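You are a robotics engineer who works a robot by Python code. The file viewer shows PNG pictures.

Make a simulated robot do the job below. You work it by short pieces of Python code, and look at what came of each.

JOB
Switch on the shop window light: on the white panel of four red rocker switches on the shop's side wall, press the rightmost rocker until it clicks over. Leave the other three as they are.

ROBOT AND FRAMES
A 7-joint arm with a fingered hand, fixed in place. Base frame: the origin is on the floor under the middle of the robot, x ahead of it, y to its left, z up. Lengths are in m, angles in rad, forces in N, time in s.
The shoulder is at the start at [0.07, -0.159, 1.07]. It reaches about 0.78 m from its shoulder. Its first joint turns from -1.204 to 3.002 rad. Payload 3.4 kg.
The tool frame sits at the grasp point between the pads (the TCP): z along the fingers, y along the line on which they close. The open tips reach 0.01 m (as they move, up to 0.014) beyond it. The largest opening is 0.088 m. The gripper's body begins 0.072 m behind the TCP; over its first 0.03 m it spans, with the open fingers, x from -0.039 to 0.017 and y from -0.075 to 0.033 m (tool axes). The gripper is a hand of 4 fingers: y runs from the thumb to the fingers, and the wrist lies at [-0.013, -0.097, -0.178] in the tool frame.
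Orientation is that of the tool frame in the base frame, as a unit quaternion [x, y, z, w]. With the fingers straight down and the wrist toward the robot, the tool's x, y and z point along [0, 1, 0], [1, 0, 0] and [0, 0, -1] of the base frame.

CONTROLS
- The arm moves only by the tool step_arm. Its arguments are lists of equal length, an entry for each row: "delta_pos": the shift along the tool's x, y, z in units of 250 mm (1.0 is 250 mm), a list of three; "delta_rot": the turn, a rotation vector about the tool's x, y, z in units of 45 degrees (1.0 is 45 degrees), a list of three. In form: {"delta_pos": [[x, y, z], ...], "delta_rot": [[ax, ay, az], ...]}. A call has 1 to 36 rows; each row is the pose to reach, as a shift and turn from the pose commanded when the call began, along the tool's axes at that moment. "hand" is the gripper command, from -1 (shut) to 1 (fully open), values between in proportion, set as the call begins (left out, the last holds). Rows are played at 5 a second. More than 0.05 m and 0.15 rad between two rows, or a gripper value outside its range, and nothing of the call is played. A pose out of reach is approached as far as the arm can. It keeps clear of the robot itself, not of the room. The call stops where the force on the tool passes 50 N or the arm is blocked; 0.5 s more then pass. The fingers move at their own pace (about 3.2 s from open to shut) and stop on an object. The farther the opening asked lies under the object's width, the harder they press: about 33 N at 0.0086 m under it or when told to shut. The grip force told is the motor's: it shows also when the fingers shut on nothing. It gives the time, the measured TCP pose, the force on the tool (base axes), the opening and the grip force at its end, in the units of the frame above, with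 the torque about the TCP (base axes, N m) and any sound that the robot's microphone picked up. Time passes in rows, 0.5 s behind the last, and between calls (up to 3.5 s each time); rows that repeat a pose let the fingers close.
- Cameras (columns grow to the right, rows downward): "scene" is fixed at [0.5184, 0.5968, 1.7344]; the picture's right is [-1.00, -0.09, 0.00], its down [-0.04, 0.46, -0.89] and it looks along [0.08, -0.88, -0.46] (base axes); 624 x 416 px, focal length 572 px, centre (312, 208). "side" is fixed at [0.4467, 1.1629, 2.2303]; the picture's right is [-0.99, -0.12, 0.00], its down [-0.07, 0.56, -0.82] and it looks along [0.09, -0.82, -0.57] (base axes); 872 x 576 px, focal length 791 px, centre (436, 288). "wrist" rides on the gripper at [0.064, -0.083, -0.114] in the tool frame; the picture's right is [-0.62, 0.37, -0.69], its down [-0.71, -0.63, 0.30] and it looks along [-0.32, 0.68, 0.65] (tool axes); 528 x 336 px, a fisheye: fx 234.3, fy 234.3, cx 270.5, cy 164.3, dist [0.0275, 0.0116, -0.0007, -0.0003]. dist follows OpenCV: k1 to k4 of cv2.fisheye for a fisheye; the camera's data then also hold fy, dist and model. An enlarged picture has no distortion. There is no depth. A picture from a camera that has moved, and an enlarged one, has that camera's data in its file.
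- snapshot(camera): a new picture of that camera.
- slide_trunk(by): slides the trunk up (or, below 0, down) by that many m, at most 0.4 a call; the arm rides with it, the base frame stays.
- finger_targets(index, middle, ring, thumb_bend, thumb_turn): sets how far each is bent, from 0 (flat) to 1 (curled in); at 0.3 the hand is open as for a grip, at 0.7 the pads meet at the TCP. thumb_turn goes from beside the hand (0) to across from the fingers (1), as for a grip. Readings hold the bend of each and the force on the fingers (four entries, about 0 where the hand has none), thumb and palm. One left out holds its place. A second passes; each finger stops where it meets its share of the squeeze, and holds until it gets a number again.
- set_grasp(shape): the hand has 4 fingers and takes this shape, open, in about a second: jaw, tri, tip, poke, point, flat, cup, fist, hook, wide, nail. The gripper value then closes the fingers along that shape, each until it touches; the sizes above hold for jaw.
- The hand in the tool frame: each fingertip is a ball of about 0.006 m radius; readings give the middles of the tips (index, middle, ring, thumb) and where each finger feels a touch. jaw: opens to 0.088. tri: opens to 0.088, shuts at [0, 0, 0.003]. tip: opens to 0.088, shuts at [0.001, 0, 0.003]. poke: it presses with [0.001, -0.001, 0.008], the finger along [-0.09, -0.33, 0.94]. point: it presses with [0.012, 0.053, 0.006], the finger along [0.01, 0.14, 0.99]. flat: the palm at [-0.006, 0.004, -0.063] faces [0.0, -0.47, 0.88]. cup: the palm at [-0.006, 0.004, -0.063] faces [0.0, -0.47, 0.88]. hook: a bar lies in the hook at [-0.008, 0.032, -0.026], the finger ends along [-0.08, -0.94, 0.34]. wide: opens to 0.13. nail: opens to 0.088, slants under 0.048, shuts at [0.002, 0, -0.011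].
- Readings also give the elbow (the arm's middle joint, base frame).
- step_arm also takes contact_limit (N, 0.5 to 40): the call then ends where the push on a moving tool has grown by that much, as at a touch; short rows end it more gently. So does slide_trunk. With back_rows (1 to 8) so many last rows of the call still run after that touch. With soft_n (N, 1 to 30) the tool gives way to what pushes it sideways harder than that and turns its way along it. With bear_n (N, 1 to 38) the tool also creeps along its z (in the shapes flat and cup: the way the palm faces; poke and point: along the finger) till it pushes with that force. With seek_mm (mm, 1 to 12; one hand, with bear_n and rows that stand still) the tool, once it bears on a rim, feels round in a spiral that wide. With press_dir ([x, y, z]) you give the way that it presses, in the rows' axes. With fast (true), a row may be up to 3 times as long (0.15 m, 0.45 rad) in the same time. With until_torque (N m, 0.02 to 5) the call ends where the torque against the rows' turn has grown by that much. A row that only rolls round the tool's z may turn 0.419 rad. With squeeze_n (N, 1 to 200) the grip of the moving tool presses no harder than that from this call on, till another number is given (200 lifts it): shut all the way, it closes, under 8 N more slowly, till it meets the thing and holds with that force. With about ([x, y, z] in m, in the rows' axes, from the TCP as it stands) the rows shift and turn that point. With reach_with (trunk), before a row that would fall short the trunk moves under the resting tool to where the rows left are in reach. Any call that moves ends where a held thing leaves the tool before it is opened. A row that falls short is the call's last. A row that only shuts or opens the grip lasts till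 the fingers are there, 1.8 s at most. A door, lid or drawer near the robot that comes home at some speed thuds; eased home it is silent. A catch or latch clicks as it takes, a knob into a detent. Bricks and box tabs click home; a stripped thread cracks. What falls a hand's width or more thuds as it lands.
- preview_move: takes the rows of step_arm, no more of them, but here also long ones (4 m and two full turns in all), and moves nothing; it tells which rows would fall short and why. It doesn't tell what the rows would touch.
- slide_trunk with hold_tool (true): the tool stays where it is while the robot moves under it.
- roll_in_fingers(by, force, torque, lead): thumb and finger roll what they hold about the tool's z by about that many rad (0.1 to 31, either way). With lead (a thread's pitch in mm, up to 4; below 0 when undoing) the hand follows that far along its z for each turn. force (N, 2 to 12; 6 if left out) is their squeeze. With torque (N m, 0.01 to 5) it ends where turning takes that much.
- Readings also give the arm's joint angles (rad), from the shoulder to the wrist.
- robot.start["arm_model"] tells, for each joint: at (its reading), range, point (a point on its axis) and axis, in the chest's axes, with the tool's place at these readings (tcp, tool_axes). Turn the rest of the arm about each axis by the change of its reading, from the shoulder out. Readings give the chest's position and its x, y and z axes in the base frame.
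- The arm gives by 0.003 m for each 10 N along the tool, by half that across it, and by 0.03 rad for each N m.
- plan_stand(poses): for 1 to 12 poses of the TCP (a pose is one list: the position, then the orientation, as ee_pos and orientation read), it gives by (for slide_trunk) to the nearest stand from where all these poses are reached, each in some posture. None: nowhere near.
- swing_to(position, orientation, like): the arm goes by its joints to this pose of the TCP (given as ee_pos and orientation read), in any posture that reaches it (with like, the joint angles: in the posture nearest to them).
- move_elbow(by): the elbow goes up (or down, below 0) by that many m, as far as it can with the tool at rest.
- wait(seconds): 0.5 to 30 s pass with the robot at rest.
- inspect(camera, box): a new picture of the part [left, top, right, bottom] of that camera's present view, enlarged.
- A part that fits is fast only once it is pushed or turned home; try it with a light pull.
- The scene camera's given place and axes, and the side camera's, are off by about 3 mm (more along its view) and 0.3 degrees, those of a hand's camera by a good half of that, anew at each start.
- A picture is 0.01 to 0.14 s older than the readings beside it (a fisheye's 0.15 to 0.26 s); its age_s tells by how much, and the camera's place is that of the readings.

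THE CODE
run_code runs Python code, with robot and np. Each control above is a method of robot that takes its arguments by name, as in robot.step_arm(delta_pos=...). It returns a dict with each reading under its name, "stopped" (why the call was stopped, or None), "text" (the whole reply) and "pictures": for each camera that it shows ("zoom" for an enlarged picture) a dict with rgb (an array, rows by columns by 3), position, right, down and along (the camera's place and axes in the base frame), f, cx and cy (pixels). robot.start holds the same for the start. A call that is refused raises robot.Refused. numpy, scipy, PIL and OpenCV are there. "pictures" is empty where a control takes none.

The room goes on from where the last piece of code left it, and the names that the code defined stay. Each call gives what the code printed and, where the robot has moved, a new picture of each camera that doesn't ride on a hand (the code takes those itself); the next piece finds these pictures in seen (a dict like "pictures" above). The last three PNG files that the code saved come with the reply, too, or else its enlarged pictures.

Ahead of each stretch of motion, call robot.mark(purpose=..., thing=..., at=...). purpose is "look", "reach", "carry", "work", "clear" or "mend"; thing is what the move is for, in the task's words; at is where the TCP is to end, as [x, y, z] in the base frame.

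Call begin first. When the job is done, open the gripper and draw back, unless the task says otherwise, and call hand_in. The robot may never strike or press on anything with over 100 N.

Request:
begin()

```text
The code runs in /workdir/runs/start0.
time: 0.0
ee_pos: [0.3925, 0.0518, 1.3757]
orientation: [0.707, 0.707, 0.0, -0.001]
wrist_force: [0.4, -0.2, -0.9]
wrist_torque: [0.01, 0.02, 0.0]
finger_gap: 0.0876
grasp_force: 0.0
shape: jaw
bend: [0.3, 0.3, 0.3, 0.3, 0.97]
finger forces: [0.1, 0.0, 0.1, 0.0, 0.0, 0.0]
fingertips: [[0.0051, 0.0489, 0.0018], [-0.0086, 0.0501, 0.0023], [-0.023, 0.0502, 0.0002], [0.0001, -0.0496, 0.0008]]
joint angles: [2.707, -0.113, 1.562, 0.476, 1.868, 1.969, -2.492]
elbow: [0.1888, -0.0988, 1.3194]
trunk travel left (down, up): [-0.692, 0.148]
chest position: [0.0004, -0.0009, 1.0702]
chest axes: [[1.0, 0.0, -0.0002], [0.0, 1.0, 0.0004], [0.0002, -0.0004, 1.0]]
at 0 s; pictures: scene, side
```

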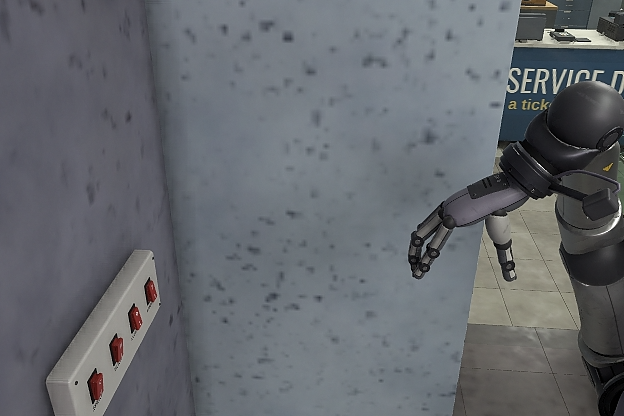

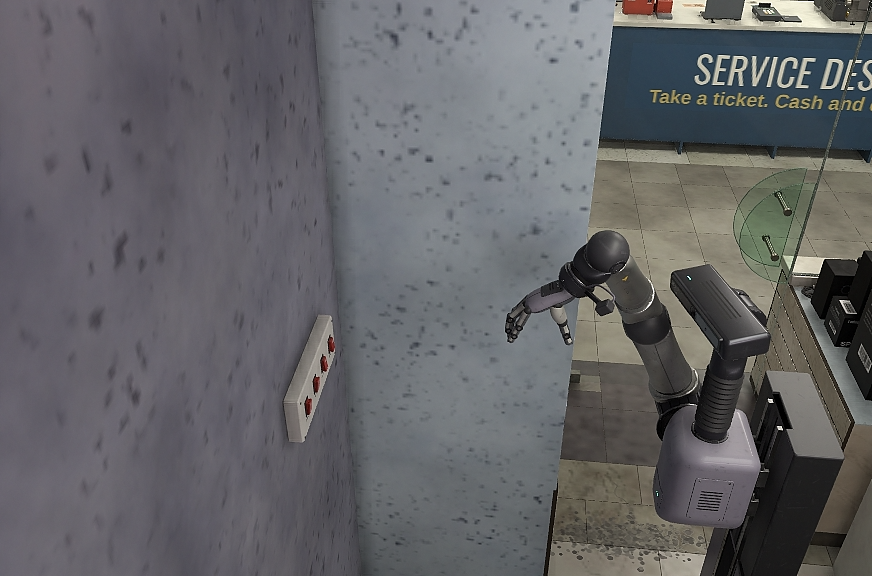

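```python
from PIL import Image
print(robot.start.keys())
print(robot.start['arm_model'])
a=robot.inspect(camera='scene',box=[30,235,210,416])
b=robot.inspect(camera='side',box=[255,305,375,450])
for n,r in (('a',a),('b',b)):
    p=r['pictures']['zoom']; print({k:v for k,v in p.items() if k!='rgb'},p['rgb'].shape)
    Image.fromarray(p['rgb']).save(n+'.png')
w=robot.snapshot(camera='wrist')
p=w['pictures']['wrist'];print({k:v for k,v in p.items() if k!='rgb'})
Image.fromarray(p['rgb']).save('w.png')
```

```text
dict_keys(['stopped', 'text', 'time', 'ee_pos', 'orientation', 'wrist_force', 'wrist_torque', 'finger_gap', 'grasp_force', 'shape', 'bend', 'finger forces', 'fingertips', 'joint angles', 'elbow', 'trunk travel left (down, up)', 'chest position', 'chest axes', 'pictures', 'arm_model'])
{'at': [2.70718, -0.1131, 1.56137, 0.47647, 1.8675, 1.96838, -2.49268], 'range': [[-1.15192, 2.96706], [-0.40143, 2.56563], [-2.56563, 2.56563], [0.03491, 2.51327], [-2.86234, 2.86234], [-2.00713, 2.00713], [-3.00197, 3.00197]], 'point': [[0.0697, -0.0917, 0.0003], [0.0697, -0.1584, 0.0004], [0.1048, -0.1489, 0.076], [0.1855, -0.0984, 0.2494], [0.2251, -0.0701, 0.3343], [0.2954, 0.0405, 0.4838], [0.3285, 0.0405, 0.4398]], 'axis': [[0.0, -1.0, 0.0004], [0.9072, -0.0002, -0.4207], [0.418, 0.1131, 0.9014], [-0.9076, 0.0095, 0.4197], [0.3536, 0.5563, 0.752], [-0.4818, 0.7974, -0.3633], [0.6023, 0.0002, -0.7983]], 'slides': [False, False, False, False, False, False, False], 'tcp': [0.3924, 0.0532, 0.306], 'tool_axes': [[0.0007, 1.0, 0.0008], [1.0, -0.0007, 0.0006], [0.0006, 0.0008, -1.0]]}
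{'position': array([0.5184, 0.5968, 1.7344]), 'right': array([-0.9963, -0.0863,  0.    ]), 'down': array([-0.04  ,  0.4616, -0.8862]), 'along': array([ 0.0765, -0.8829, -0.4633]), 'f': 1313.4, 'cx': 717.1, 'cy': -62.1, 'age_s': 0.09} (416, 624, 3)
{'position': array([0.4467, 1.1629, 2.2303]), 'right': array([-0.9934, -0.1151,  0.    ]), 'down': array([-0.0651,  0.5617, -0.8248]), 'along': array([ 0.0949, -0.8193, -0.5654]), 'f': 3143.3, 'cx': 916.7, 'cy': -67.5, 'age_s': 0.06} (576, 872, 3)
{'position': array([0.3088, 0.1165, 1.4884]), 'right': array([ 0.3669, -0.6218,  0.6919]), 'down': array([-0.6306, -0.713 , -0.3064]), 'along': array([ 0.6838, -0.3239, -0.6537]), 'f': 234.3, 'cx': 270.5, 'cy': 164.3, 'fy': 234.3, 'dist': array([ 0.0275,  0.0116, -0.0007, -0.0003]), 'model': 'fisheye', 'age_s': 0.229}
at 0 s; pictures: a.png, b.png, w.png
```

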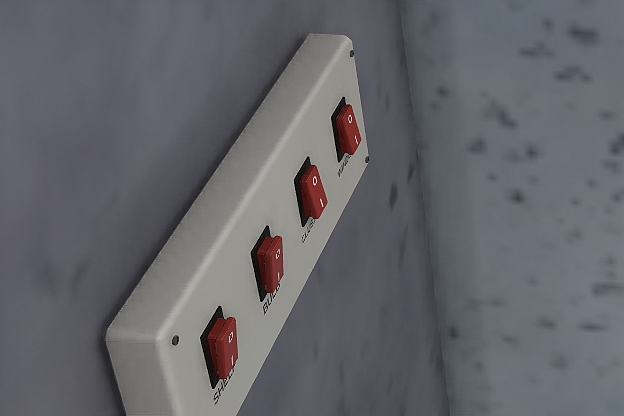

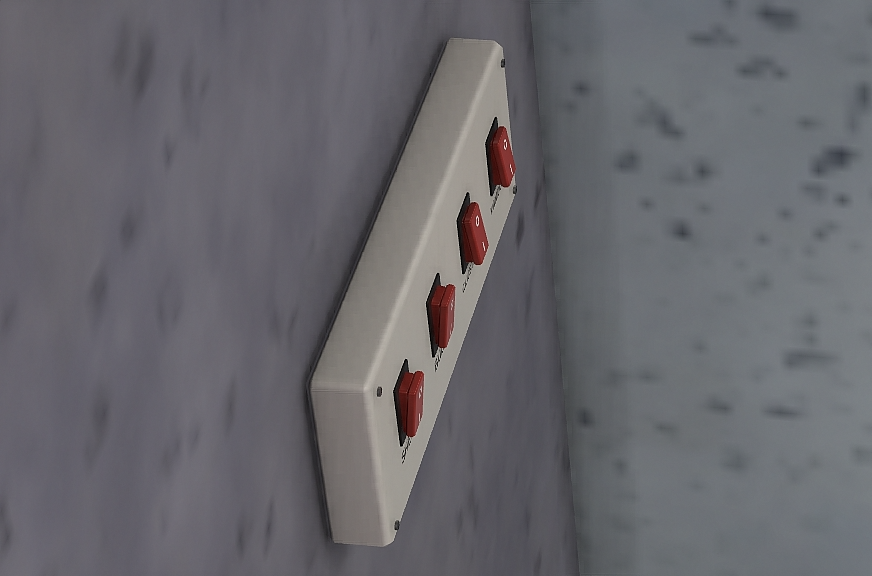

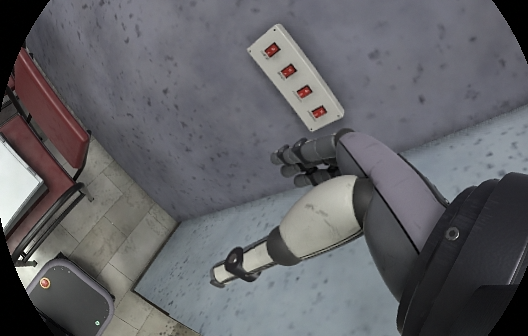

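```python
c=robot.inspect(camera='wrist',box=[235,15,360,140])
a2=robot.inspect(camera='scene',box=[110,255,190,325])
b2=robot.inspect(camera='side',box=[290,315,360,385])
for n,r in (('c',c),('a2',a2),('b2',b2)):
    p=r['pictures']['zoom']; print({k:v for k,v in p.items() if k!='rgb'},p['rgb'].shape)
    im=Image.fromarray(p['rgb']); im=im.resize((im.width*2,im.height*2),Image.LANCZOS); im.save(n+'.png')
```

```text
{'position': array([0.3088, 0.1165, 1.4884]), 'right': array([ 0.3669, -0.6218,  0.6919]), 'down': array([-0.6306, -0.713 , -0.3064]), 'along': array([ 0.6838, -0.3239, -0.6537]), 'f': 796.4, 'cx': 150.1, 'cy': 611.1, 'age_s': 0.229} (528, 528, 3)
{'position': array([0.5184, 0.5968, 1.7344]), 'right': array([-0.9963, -0.0863,  0.    ]), 'down': array([-0.04  ,  0.4616, -0.8862]), 'along': array([ 0.0765, -0.8829, -0.4633]), 'f': 3396.2, 'cx': 1274.7, 'cy': -279.3, 'age_s': 0.09} (416, 624, 3)
{'position': array([0.4467, 1.1629, 2.2303]), 'right': array([-0.9934, -0.1151,  0.    ]), 'down': array([-0.0651,  0.5617, -0.8248]), 'along': array([ 0.0949, -0.8193, -0.5654]), 'f': 6511.1, 'cx': 1349.4, 'cy': -222.2, 'age_s': 0.06} (576, 872, 3)
at 0 s; pictures: c.png, a2.png, b2.png
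```

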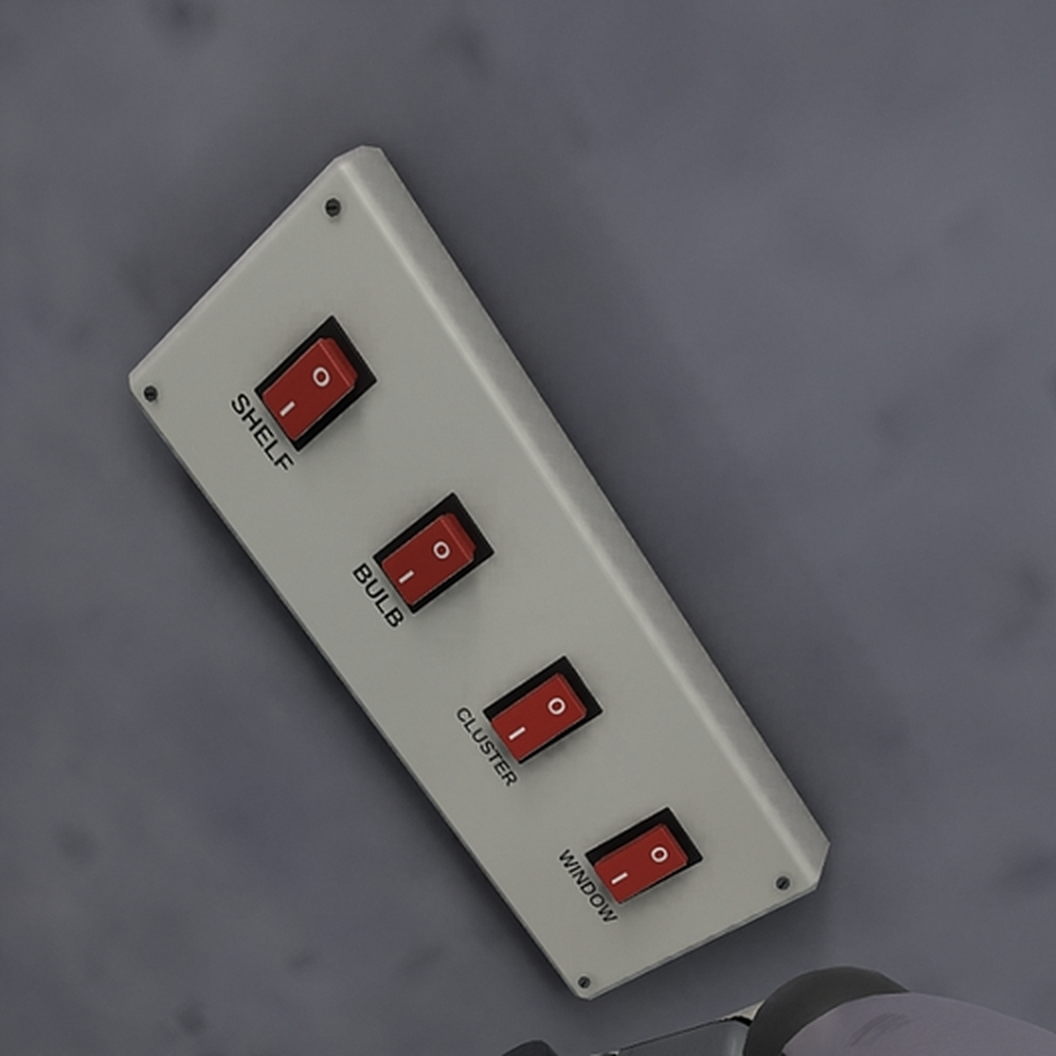

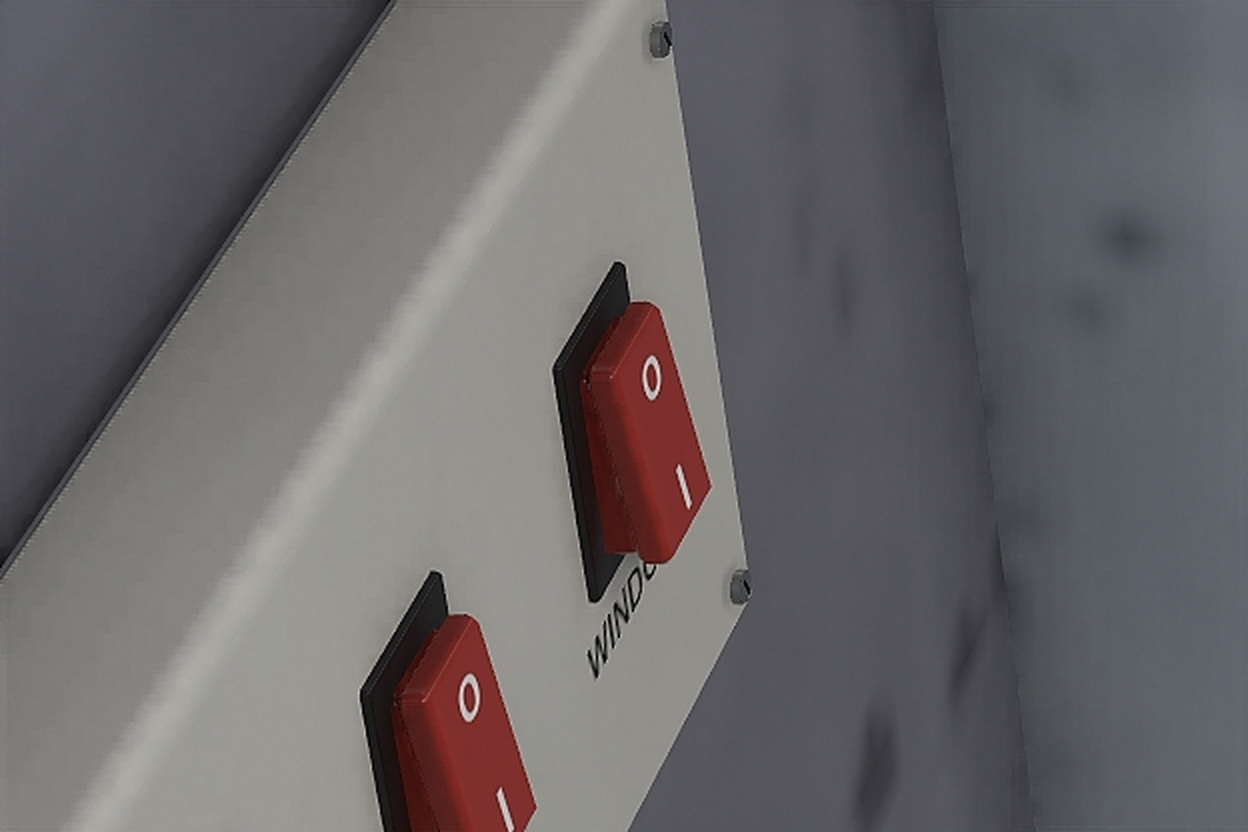

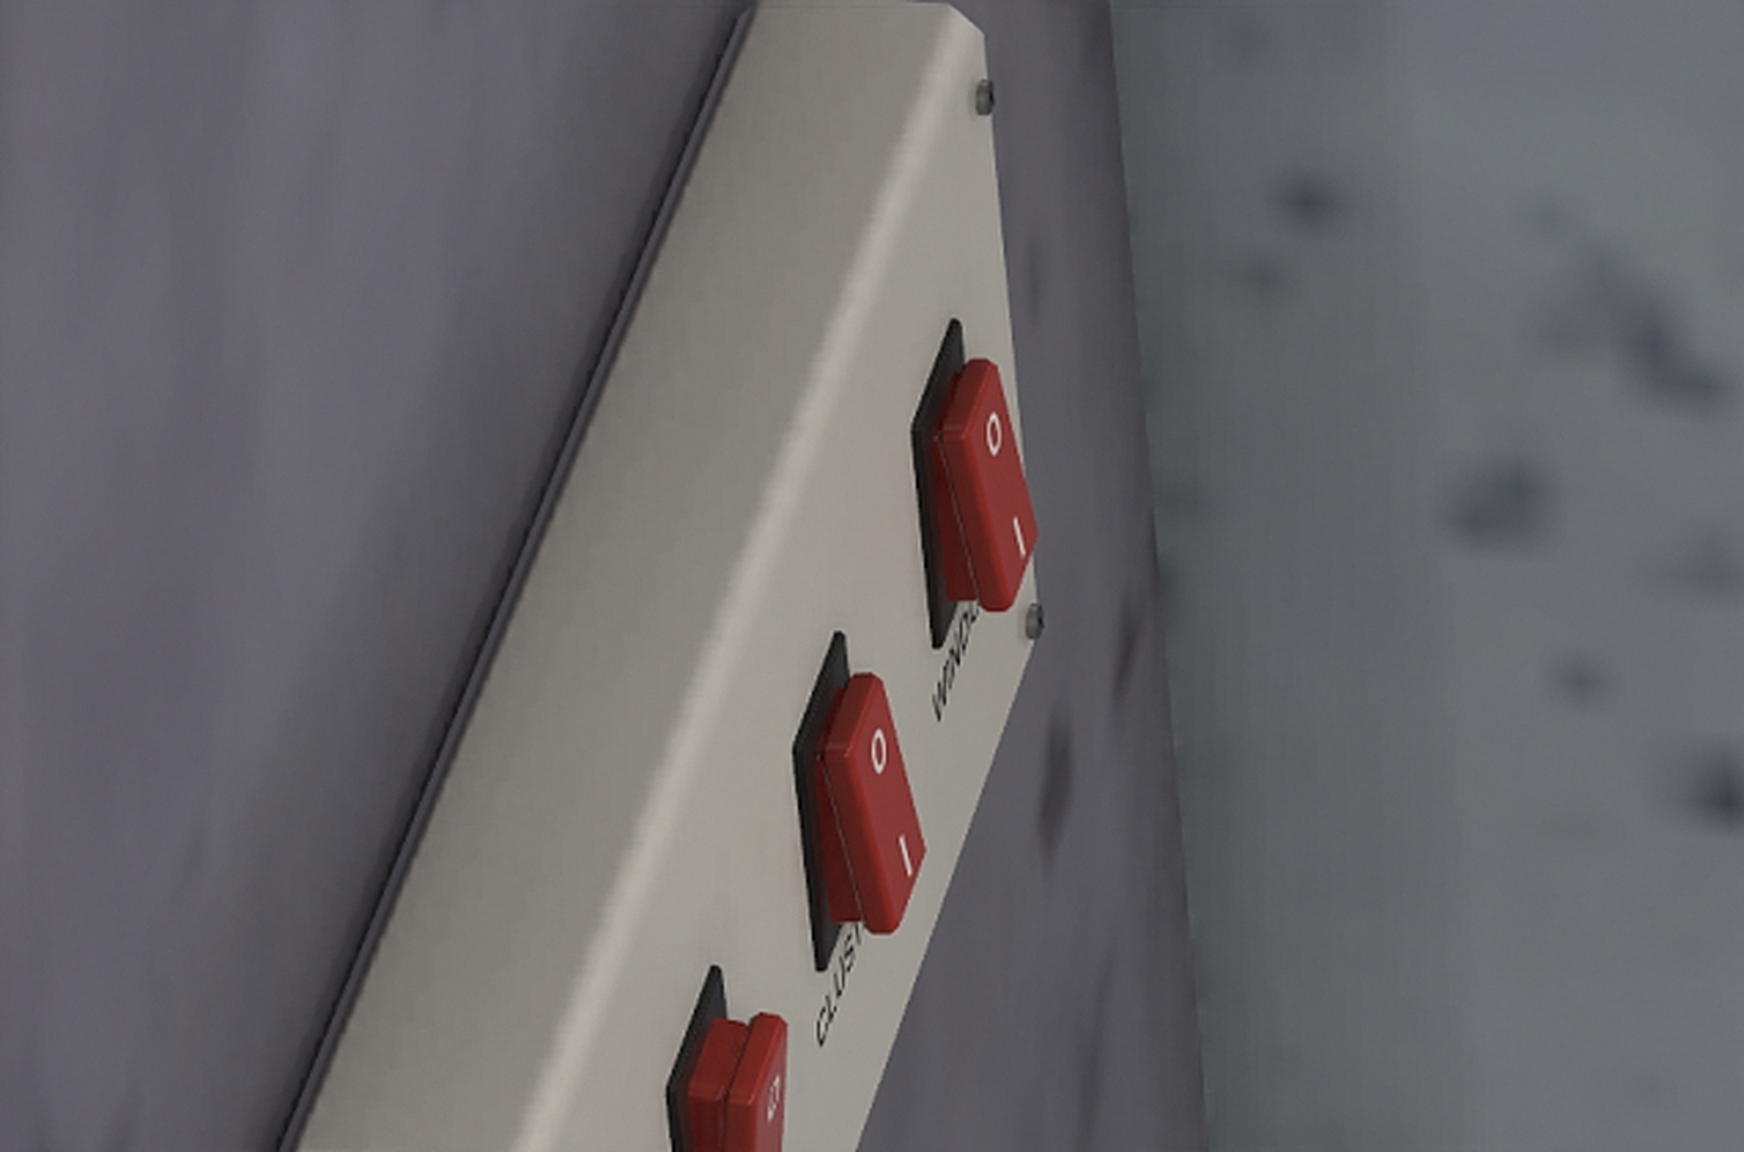

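```python
def ray(p,u,v,s=1):
    u=(u+0.5)/s-0.5; v=(v+0.5)/s-0.5
    d=p['along']+p['right']*(u-p['cx'])/p['f']+p['down']*(v-p['cy'])/p['f']
    return np.array(p['position']),d/np.linalg.norm(d)
def tri(rs):
    A=np.zeros((3,3));B=np.zeros(3)
    for o,d in rs:
        M=np.eye(3)-np.outer(d,d);A+=M;B+=M@o
    x=np.linalg.solve(A,B)
    return x,[round(1000*np.linalg.norm(np.cross(x-o,d)),1) for o,d in rs]
def proj(p,x,s=1):
    d=x-p['position'];z=d@p['along']
    return np.array([((d@p['right'])/z*p['f']+p['cx']+.5)*s-.5,((d@p['down'])/z*p['f']+p['cy']+.5)*s-.5])
Z=lambda r:r['pictures']['zoom']
pa,pb,pc,pa2,pb2=map(Z,(a,b,c,a2,b2))
F={'I':[ray(pc,619,878,2),ray(pa2,684,486,2),ray(pb2,1019,537,2)],
'O':[ray(pc,659,854,2),ray(pa2,652,378,2),ray(pb2,994,433,2)],
'I3':[ray(pc,516,733,2),ray(pa2,506,811,2),ray(pb2,906,856,2)],
'O3':[ray(pc,557,706,2),ray(pa2,469,697,2),ray(pb2,879,751,2)],
'sTR':[ray(pc,783,883,2),ray(pa2,664,39,2),ray(pb2,988,97,2)],
'sBR':[ray(pc,584,982,2),ray(pa2,743,586,2),ray(pb2,1038,621,2)],
'sTL':[ray(pc,333,207,2),ray(pa,176,340),ray(pb,380,391.5)],
'sBL':[ray(pc,150,393,2),ray(pb,397.5,525)]}
P={}
for k,v in F.items():
    P[k],e=tri(v);print(k,P[k].round(4),e, tri(v[:2])[0].round(4), tri([v[0],v[-1]])[0].round(4))
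h=P['sTL']-P['sTR'];print(h,np.degrees(np.arctan2(h[0],h[1])))
h=P['sBL']-P['sBR'];print(h,np.degrees(np.arctan2(h[0],h[1])))
```

```text
I [ 0.7943 -0.042   1.2441] [np.float64(1.2), np.float64(5.1), np.float64(5.6)] [ 0.7987 -0.0454  1.2438] [ 0.7913 -0.0406  1.2432]
O [ 0.7961 -0.0418  1.2599] [np.float64(1.3), np.float64(5.0), np.float64(5.5)] [ 0.8005 -0.0452  1.2597] [ 0.7931 -0.0405  1.2591]
I3 [0.7942 0.0187 1.2442] [np.float64(1.0), np.float64(5.0), np.float64(5.5)] [0.7983 0.016  1.2441] [0.7914 0.0198 1.2433]
O3 [0.7962 0.0186 1.26  ] [np.float64(1.3), np.float64(4.9), np.float64(5.6)] [0.8004 0.0158 1.26  ] [0.7934 0.0196 1.2591]
sTR [ 0.8016 -0.073   1.2871] [np.float64(1.5), np.float64(5.1), np.float64(5.7)] [ 0.8063 -0.077   1.287 ] [ 0.7986 -0.0716  1.2861]
sBR [ 0.802  -0.0732  1.2052] [np.float64(1.2), np.float64(5.3), np.float64(5.8)] [ 0.8067 -0.0769  1.2045] [ 0.7988 -0.0716  1.2045]
sTL [0.8021 0.1709 1.2874] [np.float64(1.2), np.float64(4.5), np.float64(5.2)] [0.8058 0.1694 1.2878] [0.7995 0.1713 1.2864]
sBL [0.7996 0.1716 1.2048] [np.float64(2.8), np.float64(2.8)] [0.7996 0.1716 1.2048] [0.7996 0.1716 1.2048]
[0.00045294 0.24390355 0.00030408] 0.10640042474501651
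[-0.00233866  0.24474409 -0.00042358] -0.5474754021385225
at 0 s; pictures: none, as the robot has not moved
```

```python
from scipy.spatial.transform import Rotation as R
p0=np.array(robot.start['ee_pos']);R0=R.from_quat(robot.start['orientation'])
def rows(pA,RA,pB,RB,n,ease=True):
    t=np.arange(1,n+1)/n
    s=(t-np.sin(2*np.pi*t)/(2*np.pi)*0.6) if ease else t
    dp=RA.inv().apply(pB-pA);dr=(RA.inv()*RB).as_rotvec()
    return dict(delta_pos=[(dp*k/0.25).tolist() for k in s],delta_rot=[(dr*k/(np.pi/4)).tolist() for k in s])
tipT=np.array([0.001,-0.001,0.008])
tgt=np.array([0.796,-0.043,1.2425])
for pitch in (0,10):
    Rg=R.from_rotvec([0,np.radians(pitch),0])*R.from_matrix(np.array([[0,1,0],[0,0,1],[1,0,0]]).T)
    for off in (-0.045,0.012):
        pg=tgt+[off,0,0]-Rg.apply(tipT)
        r=robot.preview_move(**rows(p0,R0,pg,Rg,18))
        print(pitch,off,pg.round(3),r['text'])
    print(robot.plan_stand(poses=[list(pg)+list(Rg.as_quat())])['text'])
h1=robot.inspect(camera='scene',box=[400,210,530,295]);h2=robot.inspect(camera='side',box=[490,295,590,360])
from PIL import ImageDraw
for n,r in (('h1',h1),('h2',h2)):
    p=Z(r);im=Image.fromarray(p['rgb']);im=im.resize((im.width*2,im.height*2),Image.LANCZOS);d=ImageDraw.Draw(im)
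    for t in robot.start['fingertips']:
        x=p0+R0.apply(t);u=proj(p,x,2);rad=0.006*p['f']*2/np.linalg.norm(x-p['position'])
        d.ellipse([u[0]-rad,u[1]-rad,u[0]+rad,u[1]+rad],outline=(255,0,0));print(n,u.round(),rad)
    im.save(n+'.png')
```

```text
0 -0.045 [ 0.743 -0.044  1.243] every row is in reach
fingertips at the last pose, as now bent (base frame): [[0.745, -0.038, 1.293], [0.746, -0.052, 1.294], [0.743, -0.066, 1.294], [0.744, -0.043, 1.194]]
0 0.012 [ 0.8   -0.044  1.243] every row is in reach
fingertips at the last pose, as now bent (base frame): [[0.802, -0.038, 1.293], [0.803, -0.052, 1.294], [0.8, -0.066, 1.294], [0.801, -0.043, 1.194]]
by: None
10 -0.045 [ 0.743 -0.044  1.245] every row is in reach
fingertips at the last pose, as now bent (base frame): [[0.754, -0.038, 1.293], [0.755, -0.052, 1.294], [0.752, -0.066, 1.295], [0.736, -0.043, 1.196]]
10 0.012 [ 0.8   -0.044  1.245] every row is in reach
fingertips at the last pose, as now bent (base frame): [[0.811, -0.038, 1.293], [0.812, -0.052, 1.294], [0.809, -0.066, 1.295], [0.793, -0.043, 1.196]]
by: None
h1 [216. 621.] 50.34932728688018
h1 [196. 559.] 49.47877689637861
h1 [187. 478.] 48.68014699158317
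h1 [1075.  630.] 48.69785694747926
h2 [375. 737.] 59.1905583249699
h2 [368. 657.] 58.72170533724876
h2 [373. 556.] 58.299501722152655
h2 [1362.  767.] 58.8919075153026
at 0 s; pictures: scene, side, h1.png, h2.png
```

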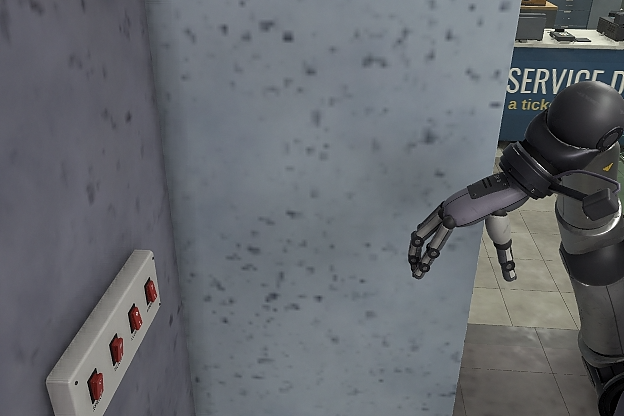

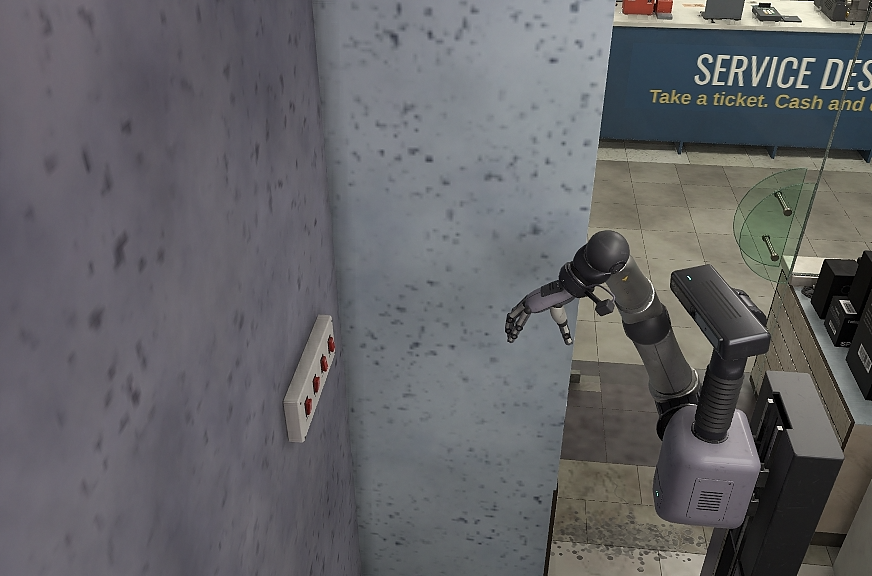

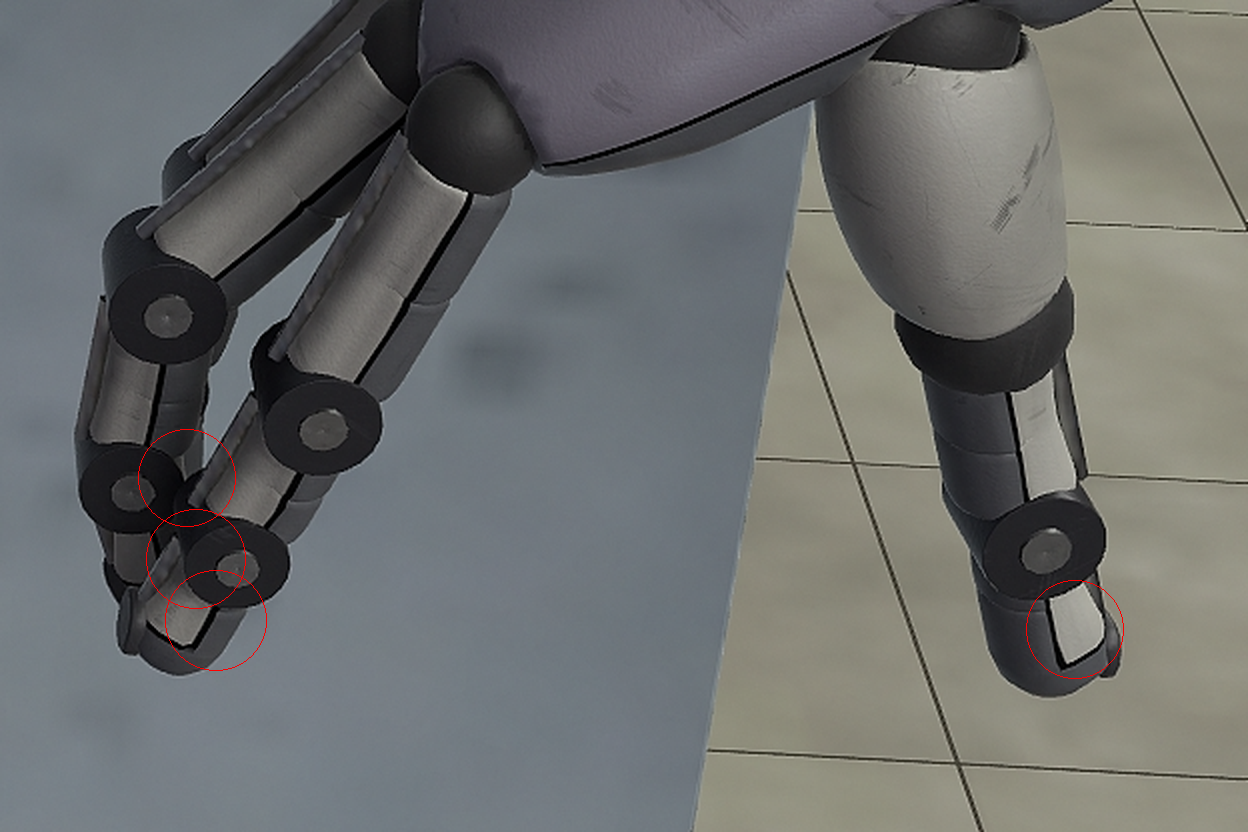

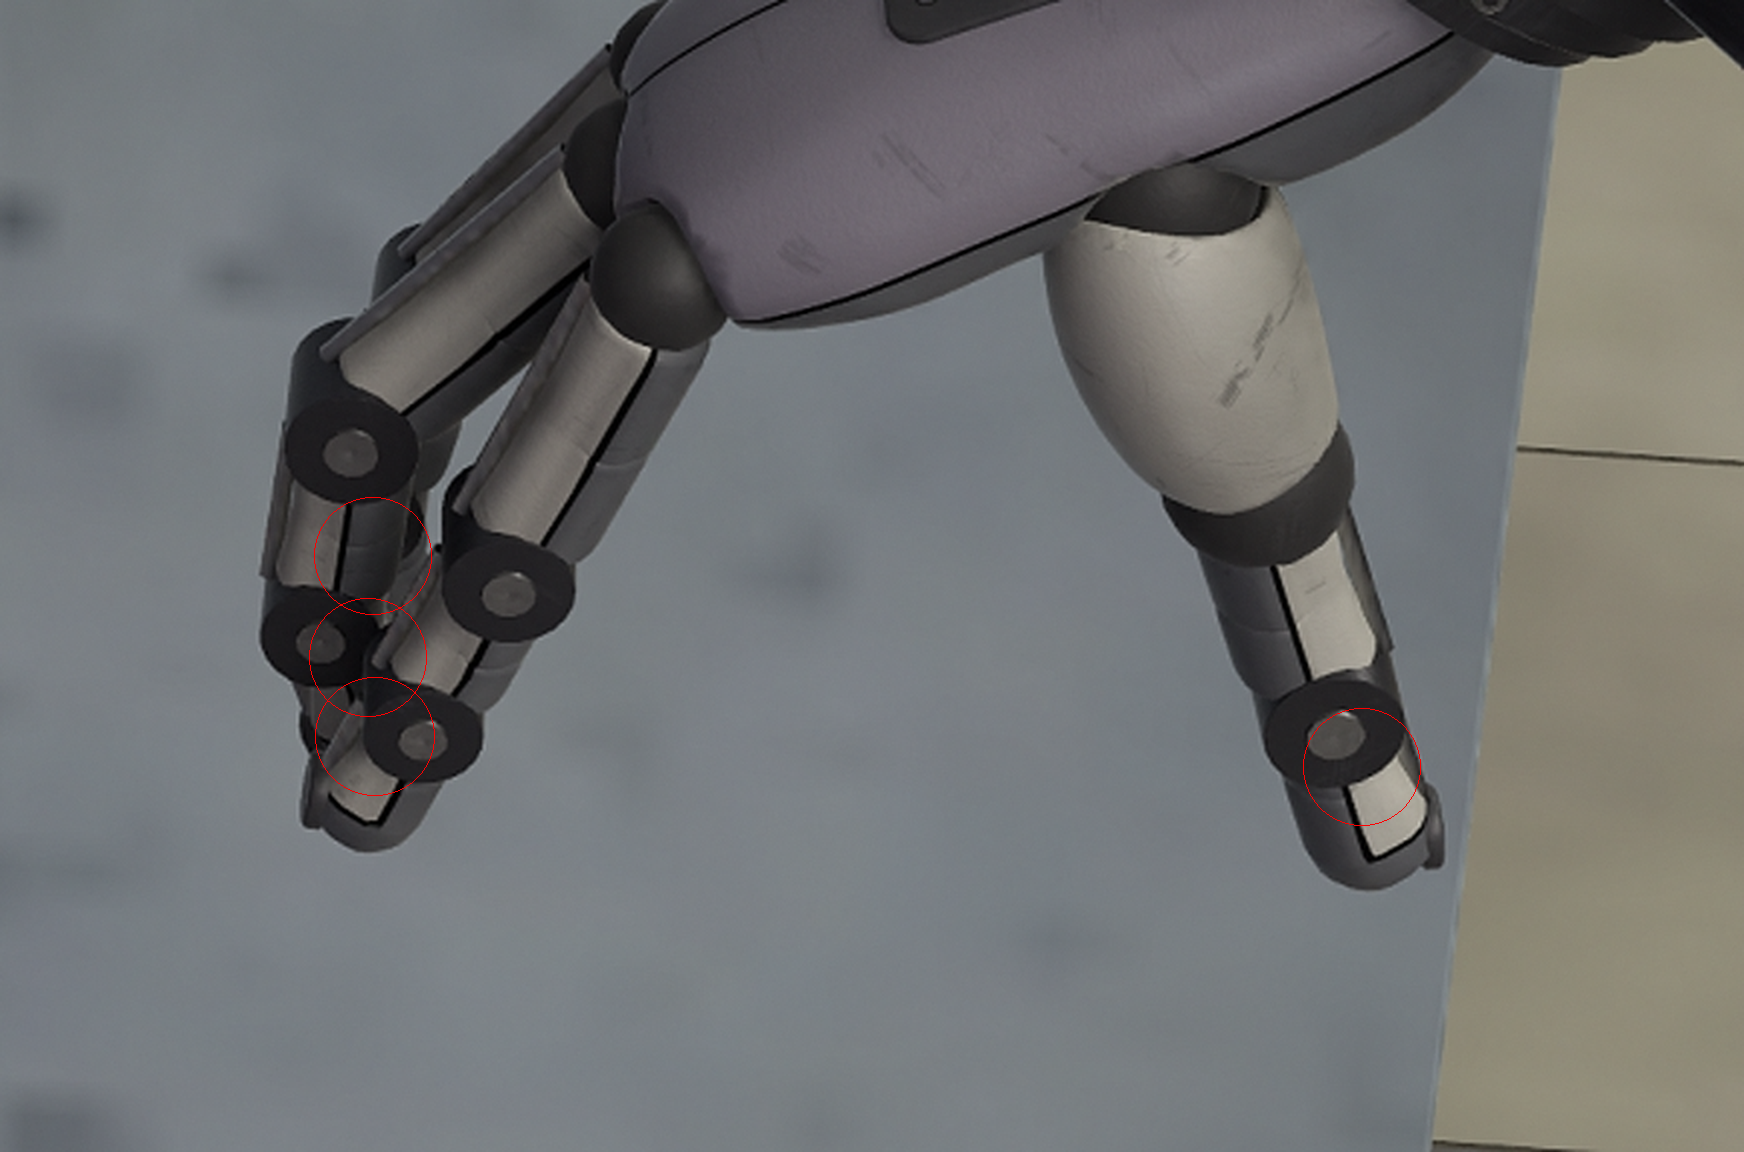

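```python
sc=robot.start['pictures']['scene'];sd=robot.start['pictures']['side']
for p,uv in ((sc,(150,20)),(sc,(193,400)),(sd,(316,30)),(sd,(358,540))):
    o,d=ray(p,*uv);print((o+d*(0.83-o[0])/d[0]).round(3))
tgt=np.array([0.793,-0.0415,1.2435])
Rg=R.from_matrix(np.array([[0,1,0],[0,0,1],[1,0,0]]).T)
for off in (0.02,0.03,0.04,0.06):
    pg=tgt+[off,0,0]-Rg.apply(tipT)
    print(off,robot.preview_move(**rows(p0,R0,pg,Rg,18))['text'])
pg=tgt+[-0.035,0,0]-Rg.apply(tipT)
rw=rows(p0,R0,pg,Rg,18)
for dp,dr in zip(rw['delta_pos'],rw['delta_rot']):
    p=p0+R0.apply(np.array(dp)*.25);Rr=R0*R.from_rotvec(np.array(dr)*np.pi/4)
    wr=p+Rr.apply([-0.013,-0.097,-0.178]);print(p.round(3),wr.round(3),np.linalg.norm(wr-[0.07,-0.159,1.07]).round(3))
```

```text
[ 0.83  -0.249  1.591]
[ 0.83  -0.221  0.858]
[ 0.83  -0.252  1.804]
[ 0.83  -0.238  0.386]
0.02 every row is in reach
fingertips at the last pose, as now bent (base frame): [[0.807, -0.037, 1.294], [0.808, -0.051, 1.295], [0.805, -0.065, 1.295], [0.806, -0.042, 1.195]]
0.03 would fall short: row 18 (row 18: the arm is stretched; short by 0.009 m and 0.035 rad; no clear posture reaches the last pose from here; with reach_with the robot looks for a place from which the rows are in reach)
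fingertips at the last pose, as now bent (base frame): [[0.817, -0.037, 1.294], [0.818, -0.051, 1.295], [0.815, -0.065, 1.295], [0.816, -0.042, 1.195]]
0.04 would fall short: row 17, 18 (row 17: the arm is stretched; short by 0.009 m and 0.035 rad; no clear posture reaches the last pose from here; with reach_with the robot looks for a place from which the rows are in reach)
fingertips at the last pose, as now bent (base frame): [[0.827, -0.037, 1.294], [0.828, -0.051, 1.295], [0.825, -0.065, 1.295], [0.826, -0.042, 1.195]]
0.06 would fall short: row 16, 17, 18 (row 16: the arm is stretched; short by 0.013 m and 0.052 rad; no clear posture reaches the last pose from here; with reach_with the robot looks for a place from which the rows are in reach)
fingertips at the last pose, as now bent (base frame): [[0.847, -0.037, 1.294], [0.848, -0.051, 1.295], [0.845, -0.065, 1.295], [0.846, -0.042, 1.195]]
[0.401 0.05  1.373] [0.298 0.036 1.547] 0.564
[0.41  0.047 1.369] [0.3   0.034 1.539] 0.557
[0.423 0.044 1.365] [0.303 0.031 1.529] 0.548
[0.438 0.04  1.359] [0.308 0.027 1.514] 0.537
[0.458 0.034 1.352] [0.315 0.021 1.495] 0.522
[0.482 0.028 1.343] [0.324 0.015 1.47 ] 0.505
[0.51  0.021 1.333] [0.338 0.008 1.44 ] 0.486
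[0.54  0.013 1.322] [ 0.355 -0.     1.405] 0.468
[0.571 0.005 1.31 ] [ 0.377 -0.008  1.368] 0.453
[ 0.603 -0.004  1.299] [ 0.402 -0.017  1.329] 0.444
[ 0.633 -0.012  1.287] [ 0.43  -0.025  1.291] 0.443
[ 0.66  -0.019  1.277] [ 0.459 -0.032  1.256] 0.449
[ 0.684 -0.025  1.269] [ 0.486 -0.038  1.226] 0.461
[ 0.704 -0.03   1.261] [ 0.51  -0.043  1.202] 0.474
[ 0.72  -0.035  1.256] [ 0.531 -0.048  1.183] 0.487
[ 0.732 -0.038  1.251] [ 0.547 -0.051  1.168] 0.499
[ 0.742 -0.04   1.248] [ 0.56  -0.053  1.157] 0.509
[ 0.75  -0.043  1.244] [ 0.572 -0.056  1.148] 0.518
at 0 s; pictures: scene, side
```

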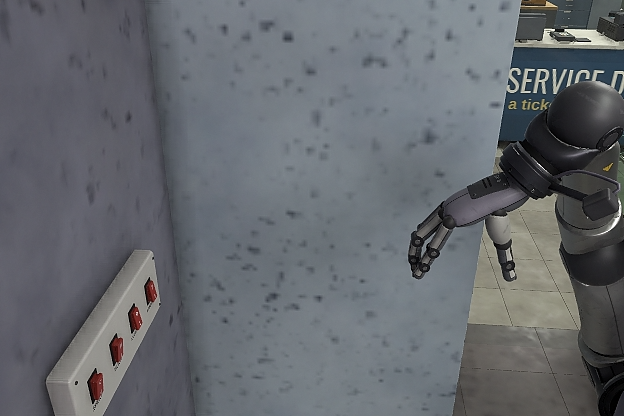

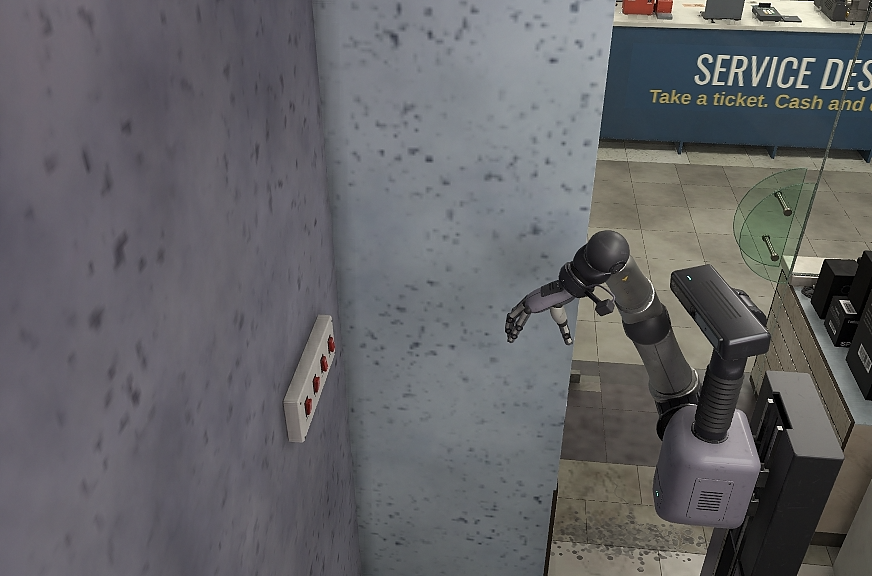

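```python
def plane(p,a,b):
    o,d1=ray(p,*a);_,d2=ray(p,*b);n=np.cross(d1,d2);n/=np.linalg.norm(n);return n,n@o
def vline(pl1,pl2,z):
    A=np.array([pl1[0][:2],pl2[0][:2]]);B=np.array([pl1[1]-pl1[0][2]*z,pl2[1]-pl2[0][2]*z]);return np.linalg.solve(A,B)
e1=plane(sc,(520,2),(455,414));e2=plane(sd,(614,2),(546,574))
for z in (0.9,1.2,1.5):print('edge',vline(e1,e2,z))
import cv2
pw=w['pictures']['wrist']
def fray(p,u,v):
    K=np.array([[p['f'],0,p['cx']],[0,p['fy'],p['cy']],[0,0,1]])
    x=cv2.fisheye.undistortPoints(np.array([[[u,v]]],float),K,np.array(p['dist']))[0,0]
    d=p['along']+p['right']*x[0]+p['down']*x[1];return p['position'],d/np.linalg.norm(d)
for uv in ((179,221),(133,288),(160,310)):
    o,d=fray(pw,*uv);print('floor',(o-d*o[2]/d[2]).round(3))
for uv in ((179,221),(260,199),(420,148),(500,115)):
    o,d=fray(pw,*uv);print('corner',(o+d*(0.83-o[0])/d[0]).round(3))
M=robot.start['arm_model'];q0=np.array(M['at']);ch=np.array(robot.start['chest position'])
def fk(q):
    Rr=np.eye(3);t=np.zeros(3);pts=[]
    for i in range(7):
        p=np.array(M['point'][i]);ax=np.array(M['axis'][i]);ax=ax/np.linalg.norm(ax)
        pts.append(Rr@p+t+ch)
        Ri=R.from_rotvec(ax*(q[i]-q0[i])).as_matrix()
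        t=t+Rr@(p-Ri@p);Rr=Rr@Ri
    return Rr@np.array(M['tcp'])+t+ch,R.from_matrix(Rr@np.array(M['tool_axes']).T),np.array(pts)
from scipy.optimize import least_squares
lo,hi=np.array(M['range']).T
def ik(p,Rg,qi,q3=None):
    def f(q):
        x,Rr,pts=fk(q)
        e=list(x-p)+list(0.3*(Rr*Rg.inv()).as_rotvec())
        return np.array(e+([0.05*(q[2]-q3)] if q3 is not None else list(0.001*(q-qi))))
    s=least_squares(f,np.clip(qi,lo+1e-3,hi-1e-3),bounds=(lo,hi));return s.x,np.linalg.norm(s.fun[:6])
q=q0.copy()
for dp,dr in zip(rw['delta_pos'],rw['delta_rot']):
    p=p0+R0.apply(np.array(dp)*.25);Rr=R0*R.from_rotvec(np.array(dr)*np.pi/4)
    q,e=ik(p,Rr,q);print(q.round(2),round(e,4),fk(q)[2][3].round(3))
qe=q.copy()
for q3 in (1.5,1.2,0.9,0.6,0.3,0,-0.3):
    q,e=ik(pg,Rg,q,q3);print(q3,q.round(2),round(e,4),fk(q)[2][3].round(3))
```

```text
edge [ 0.29832605 -0.27169708]
edge [ 0.3002302  -0.26699152]
edge [ 0.30213434 -0.26228597]
floor [ 0.844 -0.246  0.   ]
floor [ 0.315 -0.255  0.   ]
floor [ 0.295 -0.47   0.   ]
corner [ 0.83  -0.236  0.039]
corner [ 0.83  -0.249  0.824]
corner [ 0.83  -0.259  1.424]
corner [ 0.83  -0.253  1.646]
[ 2.7  -0.05  1.56  0.6   1.86  1.92 -2.44] 0.0 [ 0.189 -0.117  1.322]
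[ 2.69  0.01  1.56  0.7   1.84  1.86 -2.4 ] 0.0 [ 0.192 -0.132  1.322]
[ 2.68  0.06  1.55  0.81  1.82  1.8  -2.36] 0.0 [ 0.196 -0.148  1.322]
[ 2.67  0.12  1.54  0.93  1.77  1.71 -2.32] 0.0 [ 0.2   -0.165  1.32 ]
[ 2.65  0.19  1.51  1.06  1.71  1.61 -2.27] 0.0 [ 0.204 -0.184  1.317]
[ 2.63  0.26  1.48  1.2   1.62  1.5  -2.2 ] 0.0 [ 0.209 -0.203  1.311]
[ 2.6   0.32  1.44  1.33  1.49  1.37 -2.12] 0.0 [ 0.214 -0.221  1.304]
[ 2.57  0.38  1.38  1.44  1.33  1.25 -2.01] 0.0 [ 0.221 -0.237  1.295]
[ 2.52  0.42  1.33  1.53  1.11  1.14 -1.88] 0.0 [ 0.23  -0.248  1.284]
[ 2.46  0.45  1.27  1.57  0.86  1.06 -1.72] 0.0 [ 0.244 -0.256  1.269]
[ 2.37  0.46  1.24  1.58  0.59  1.01 -1.57] 0.0 [ 0.259 -0.26   1.252]
[ 2.28  0.46  1.21  1.55  0.33  0.99 -1.42] 0.0 [ 0.275 -0.26   1.234]
[ 2.2   0.45  1.19  1.48  0.11  0.98 -1.29] 0.0 [ 0.29  -0.256  1.216]
[ 2.12  0.42  1.18  1.4  -0.07  0.97 -1.17] 0.0 [ 0.302 -0.25   1.201]
[ 2.07  0.39  1.17  1.32 -0.21  0.97 -1.07] 0.0 [ 0.312 -0.242  1.188]
[ 2.02  0.36  1.15  1.24 -0.31  0.97 -0.99] 0.0 [ 0.319 -0.235  1.178]
[ 1.98  0.34  1.14  1.16 -0.39  0.97 -0.92] 0.0 [ 0.324 -0.227  1.169]
[ 1.95  0.31  1.13  1.09 -0.45  0.97 -0.86] 0.0 [ 0.329 -0.219  1.162]
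1.5 [ 1.76  0.36  1.5   1.09 -0.64  0.88 -1.05] 0.0 [ 0.338 -0.23   1.12 ]
1.2 [ 1.92  0.32  1.2   1.09 -0.48  0.96 -0.9 ] 0.0 [ 0.331 -0.222  1.155]
0.9 [ 2.07  0.24  0.9   1.09 -0.31  1.02 -0.73] 0.0 [ 0.322 -0.204  1.187]
0.6 [ 2.19  0.11  0.6   1.09 -0.13  1.06 -0.54] 0.0 [ 0.312 -0.175  1.213]
0.3 [ 2.27 -0.05  0.3   1.09  0.07  1.06 -0.33] 0.0 [ 0.302 -0.136  1.228]
0 [ 2.29 -0.24  0.    1.09  0.28  1.03 -0.13] 0.0 [ 0.293 -0.093  1.229]
-0.3 [ 2.27 -0.4  -0.27  1.09  0.45  0.97  0.05] 0.0004 [ 0.287 -0.057  1.217]
at 0 s; pictures: none, as the robot has not moved
```

```python
pg=tgt+[-0.03,0,0]-Rg.apply(tipT)
for q3 in (0.3,):
    qg,e=ik(pg,Rg,qe,q3);print(q3,qg.round(3),e)
    for s in np.linspace(0,1,16):
        x,Rr,pts=fk(q0+(qg-q0)*s)
        u=(pg-p0)/np.linalg.norm(pg-p0)
        print(round(s,2),'tcp',x.round(3),'off',np.linalg.norm(np.cross(x-p0,u)).round(3),'z',Rr.apply([0,0,1]).round(2),'elbow',pts[3].round(3),'wrist',pts[5].round(3))
```

```text
0.3 [ 2.245 -0.056  0.3    1.053  0.072  1.043 -0.335] 2.446147058478529e-12
0.0 tcp [0.393 0.052 1.376] off 0.001 z [ 0.  0. -1.] elbow [ 0.186 -0.099  1.32 ] wrist [0.296 0.04  1.554]
0.07 tcp [0.435 0.035 1.37 ] off 0.011 z [ 0.11 -0.01 -0.99] elbow [ 0.196 -0.1    1.315] wrist [0.32  0.047 1.537]
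0.13 tcp [0.474 0.015 1.367] off 0.026 z [ 0.22 -0.05 -0.97] elbow [ 0.205 -0.102  1.31 ] wrist [0.344 0.053 1.518]
0.2 tcp [ 0.51  -0.007  1.366] off 0.043 z [ 0.35 -0.11 -0.93] elbow [ 0.215 -0.103  1.305] wrist [0.369 0.057 1.497]
0.27 tcp [ 0.541 -0.029  1.368] off 0.063 z [ 0.46 -0.2  -0.87] elbow [ 0.224 -0.105  1.299] wrist [0.393 0.059 1.475]
0.33 tcp [ 0.569 -0.05   1.372] off 0.082 z [ 0.56 -0.29 -0.77] elbow [ 0.233 -0.107  1.294] wrist [0.417 0.06  1.45 ]
0.4 tcp [ 0.594 -0.067  1.377] off 0.099 z [ 0.65 -0.38 -0.65] elbow [ 0.242 -0.109  1.287] wrist [0.441 0.058 1.424]
0.47 tcp [ 0.616 -0.079  1.383] off 0.113 z [ 0.73 -0.45 -0.52] elbow [ 0.25  -0.112  1.281] wrist [0.463 0.055 1.396]
0.53 tcp [ 0.636 -0.086  1.386] off 0.122 z [ 0.79 -0.49 -0.37] elbow [ 0.258 -0.114  1.274] wrist [0.485 0.049 1.367]
0.6 tcp [ 0.654 -0.087  1.386] off 0.125 z [ 0.83 -0.5  -0.23] elbow [ 0.266 -0.117  1.268] wrist [0.504 0.04  1.337]
0.67 tcp [ 0.673 -0.083  1.381] off 0.122 z [ 0.88 -0.47 -0.1 ] elbow [ 0.274 -0.12   1.26 ] wrist [0.522 0.03  1.306]
0.73 tcp [ 0.691 -0.076  1.37 ] off 0.112 z [ 0.91 -0.41  0.  ] elbow [ 0.281 -0.122  1.253] wrist [0.538 0.017 1.274]
0.8 tcp [ 0.709 -0.066  1.351] off 0.094 z [ 0.94 -0.32  0.07] elbow [ 0.287 -0.126  1.246] wrist [0.552 0.002 1.242]
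0.87 tcp [ 0.726 -0.056  1.323] off 0.069 z [ 0.97 -0.21  0.09] elbow [ 0.293 -0.129  1.238] wrist [ 0.563 -0.015  1.21 ]
0.93 tcp [ 0.742 -0.048  1.288] off 0.038 z [ 0.99 -0.1   0.07] elbow [ 0.299 -0.132  1.231] wrist [ 0.571 -0.034  1.178]
1.0 tcp [ 0.755 -0.043  1.245] off 0.0 z [1. 0. 0.] elbow [ 0.305 -0.135  1.223] wrist [ 0.577 -0.055  1.148]
at 0 s; pictures: none, as the robot has not moved
```

```python
robot.mark(purpose='reach',thing='rightmost rocker switch',at=pg.tolist())
r=robot.set_grasp(shape='poke');print(r['text'])
r=robot.swing_to(position=pg.tolist(),orientation=Rg.as_quat().tolist(),like=qg.tolist());print(r['text'])
w2=robot.snapshot(camera='wrist');Image.fromarray(w2['pictures']['wrist']['rgb']).resize((1056,672),Image.LANCZOS).save('w2.png')
```

```text
time: 1.6
ee_pos: [0.3925, 0.0518, 1.3757]
orientation: [0.707, 0.707, 0.0, -0.001]
wrist_force: [0.1, 0.1, -0.1]
wrist_torque: [-0.01, -0.02, 0.0]
finger_gap: 0.0004
grasp_force: 0.0
shape: poke
bend: [0.68, 0.89, 0.93, 1.0, 0.91]
finger forces: [0.0, 0.0, 0.0, 0.0, 0.0, 0.0]
fingertips: [[0.001, 0.0038, 0.0041], [-0.0071, -0.002, -0.0337], [-0.0208, -0.006, -0.0429], [0.0101, -0.0001, -0.031]]
joint angles: [2.707, -0.113, 1.562, 0.476, 1.868, 1.969, -2.492]
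elbow: [0.1888, -0.0988, 1.3194]
trunk travel left (down, up): [-0.692, 0.148]
chest position: [0.0003, -0.0009, 1.0702]
chest axes: [[1.0, 0.0, -0.0002], [0.0, 1.0, 0.0004], [0.0002, -0.0004, 1.0]]
Traceback (most recent call last):
  File "code8", line 3, in <module>
    r=robot.swing_to(position=pg.tolist(),orientation=Rg.as_quat().tolist(),like=qg.tolist());print(r['text'])
Refused: it found no way there; nothing moved
at 2 s; pictures: scene, side
```

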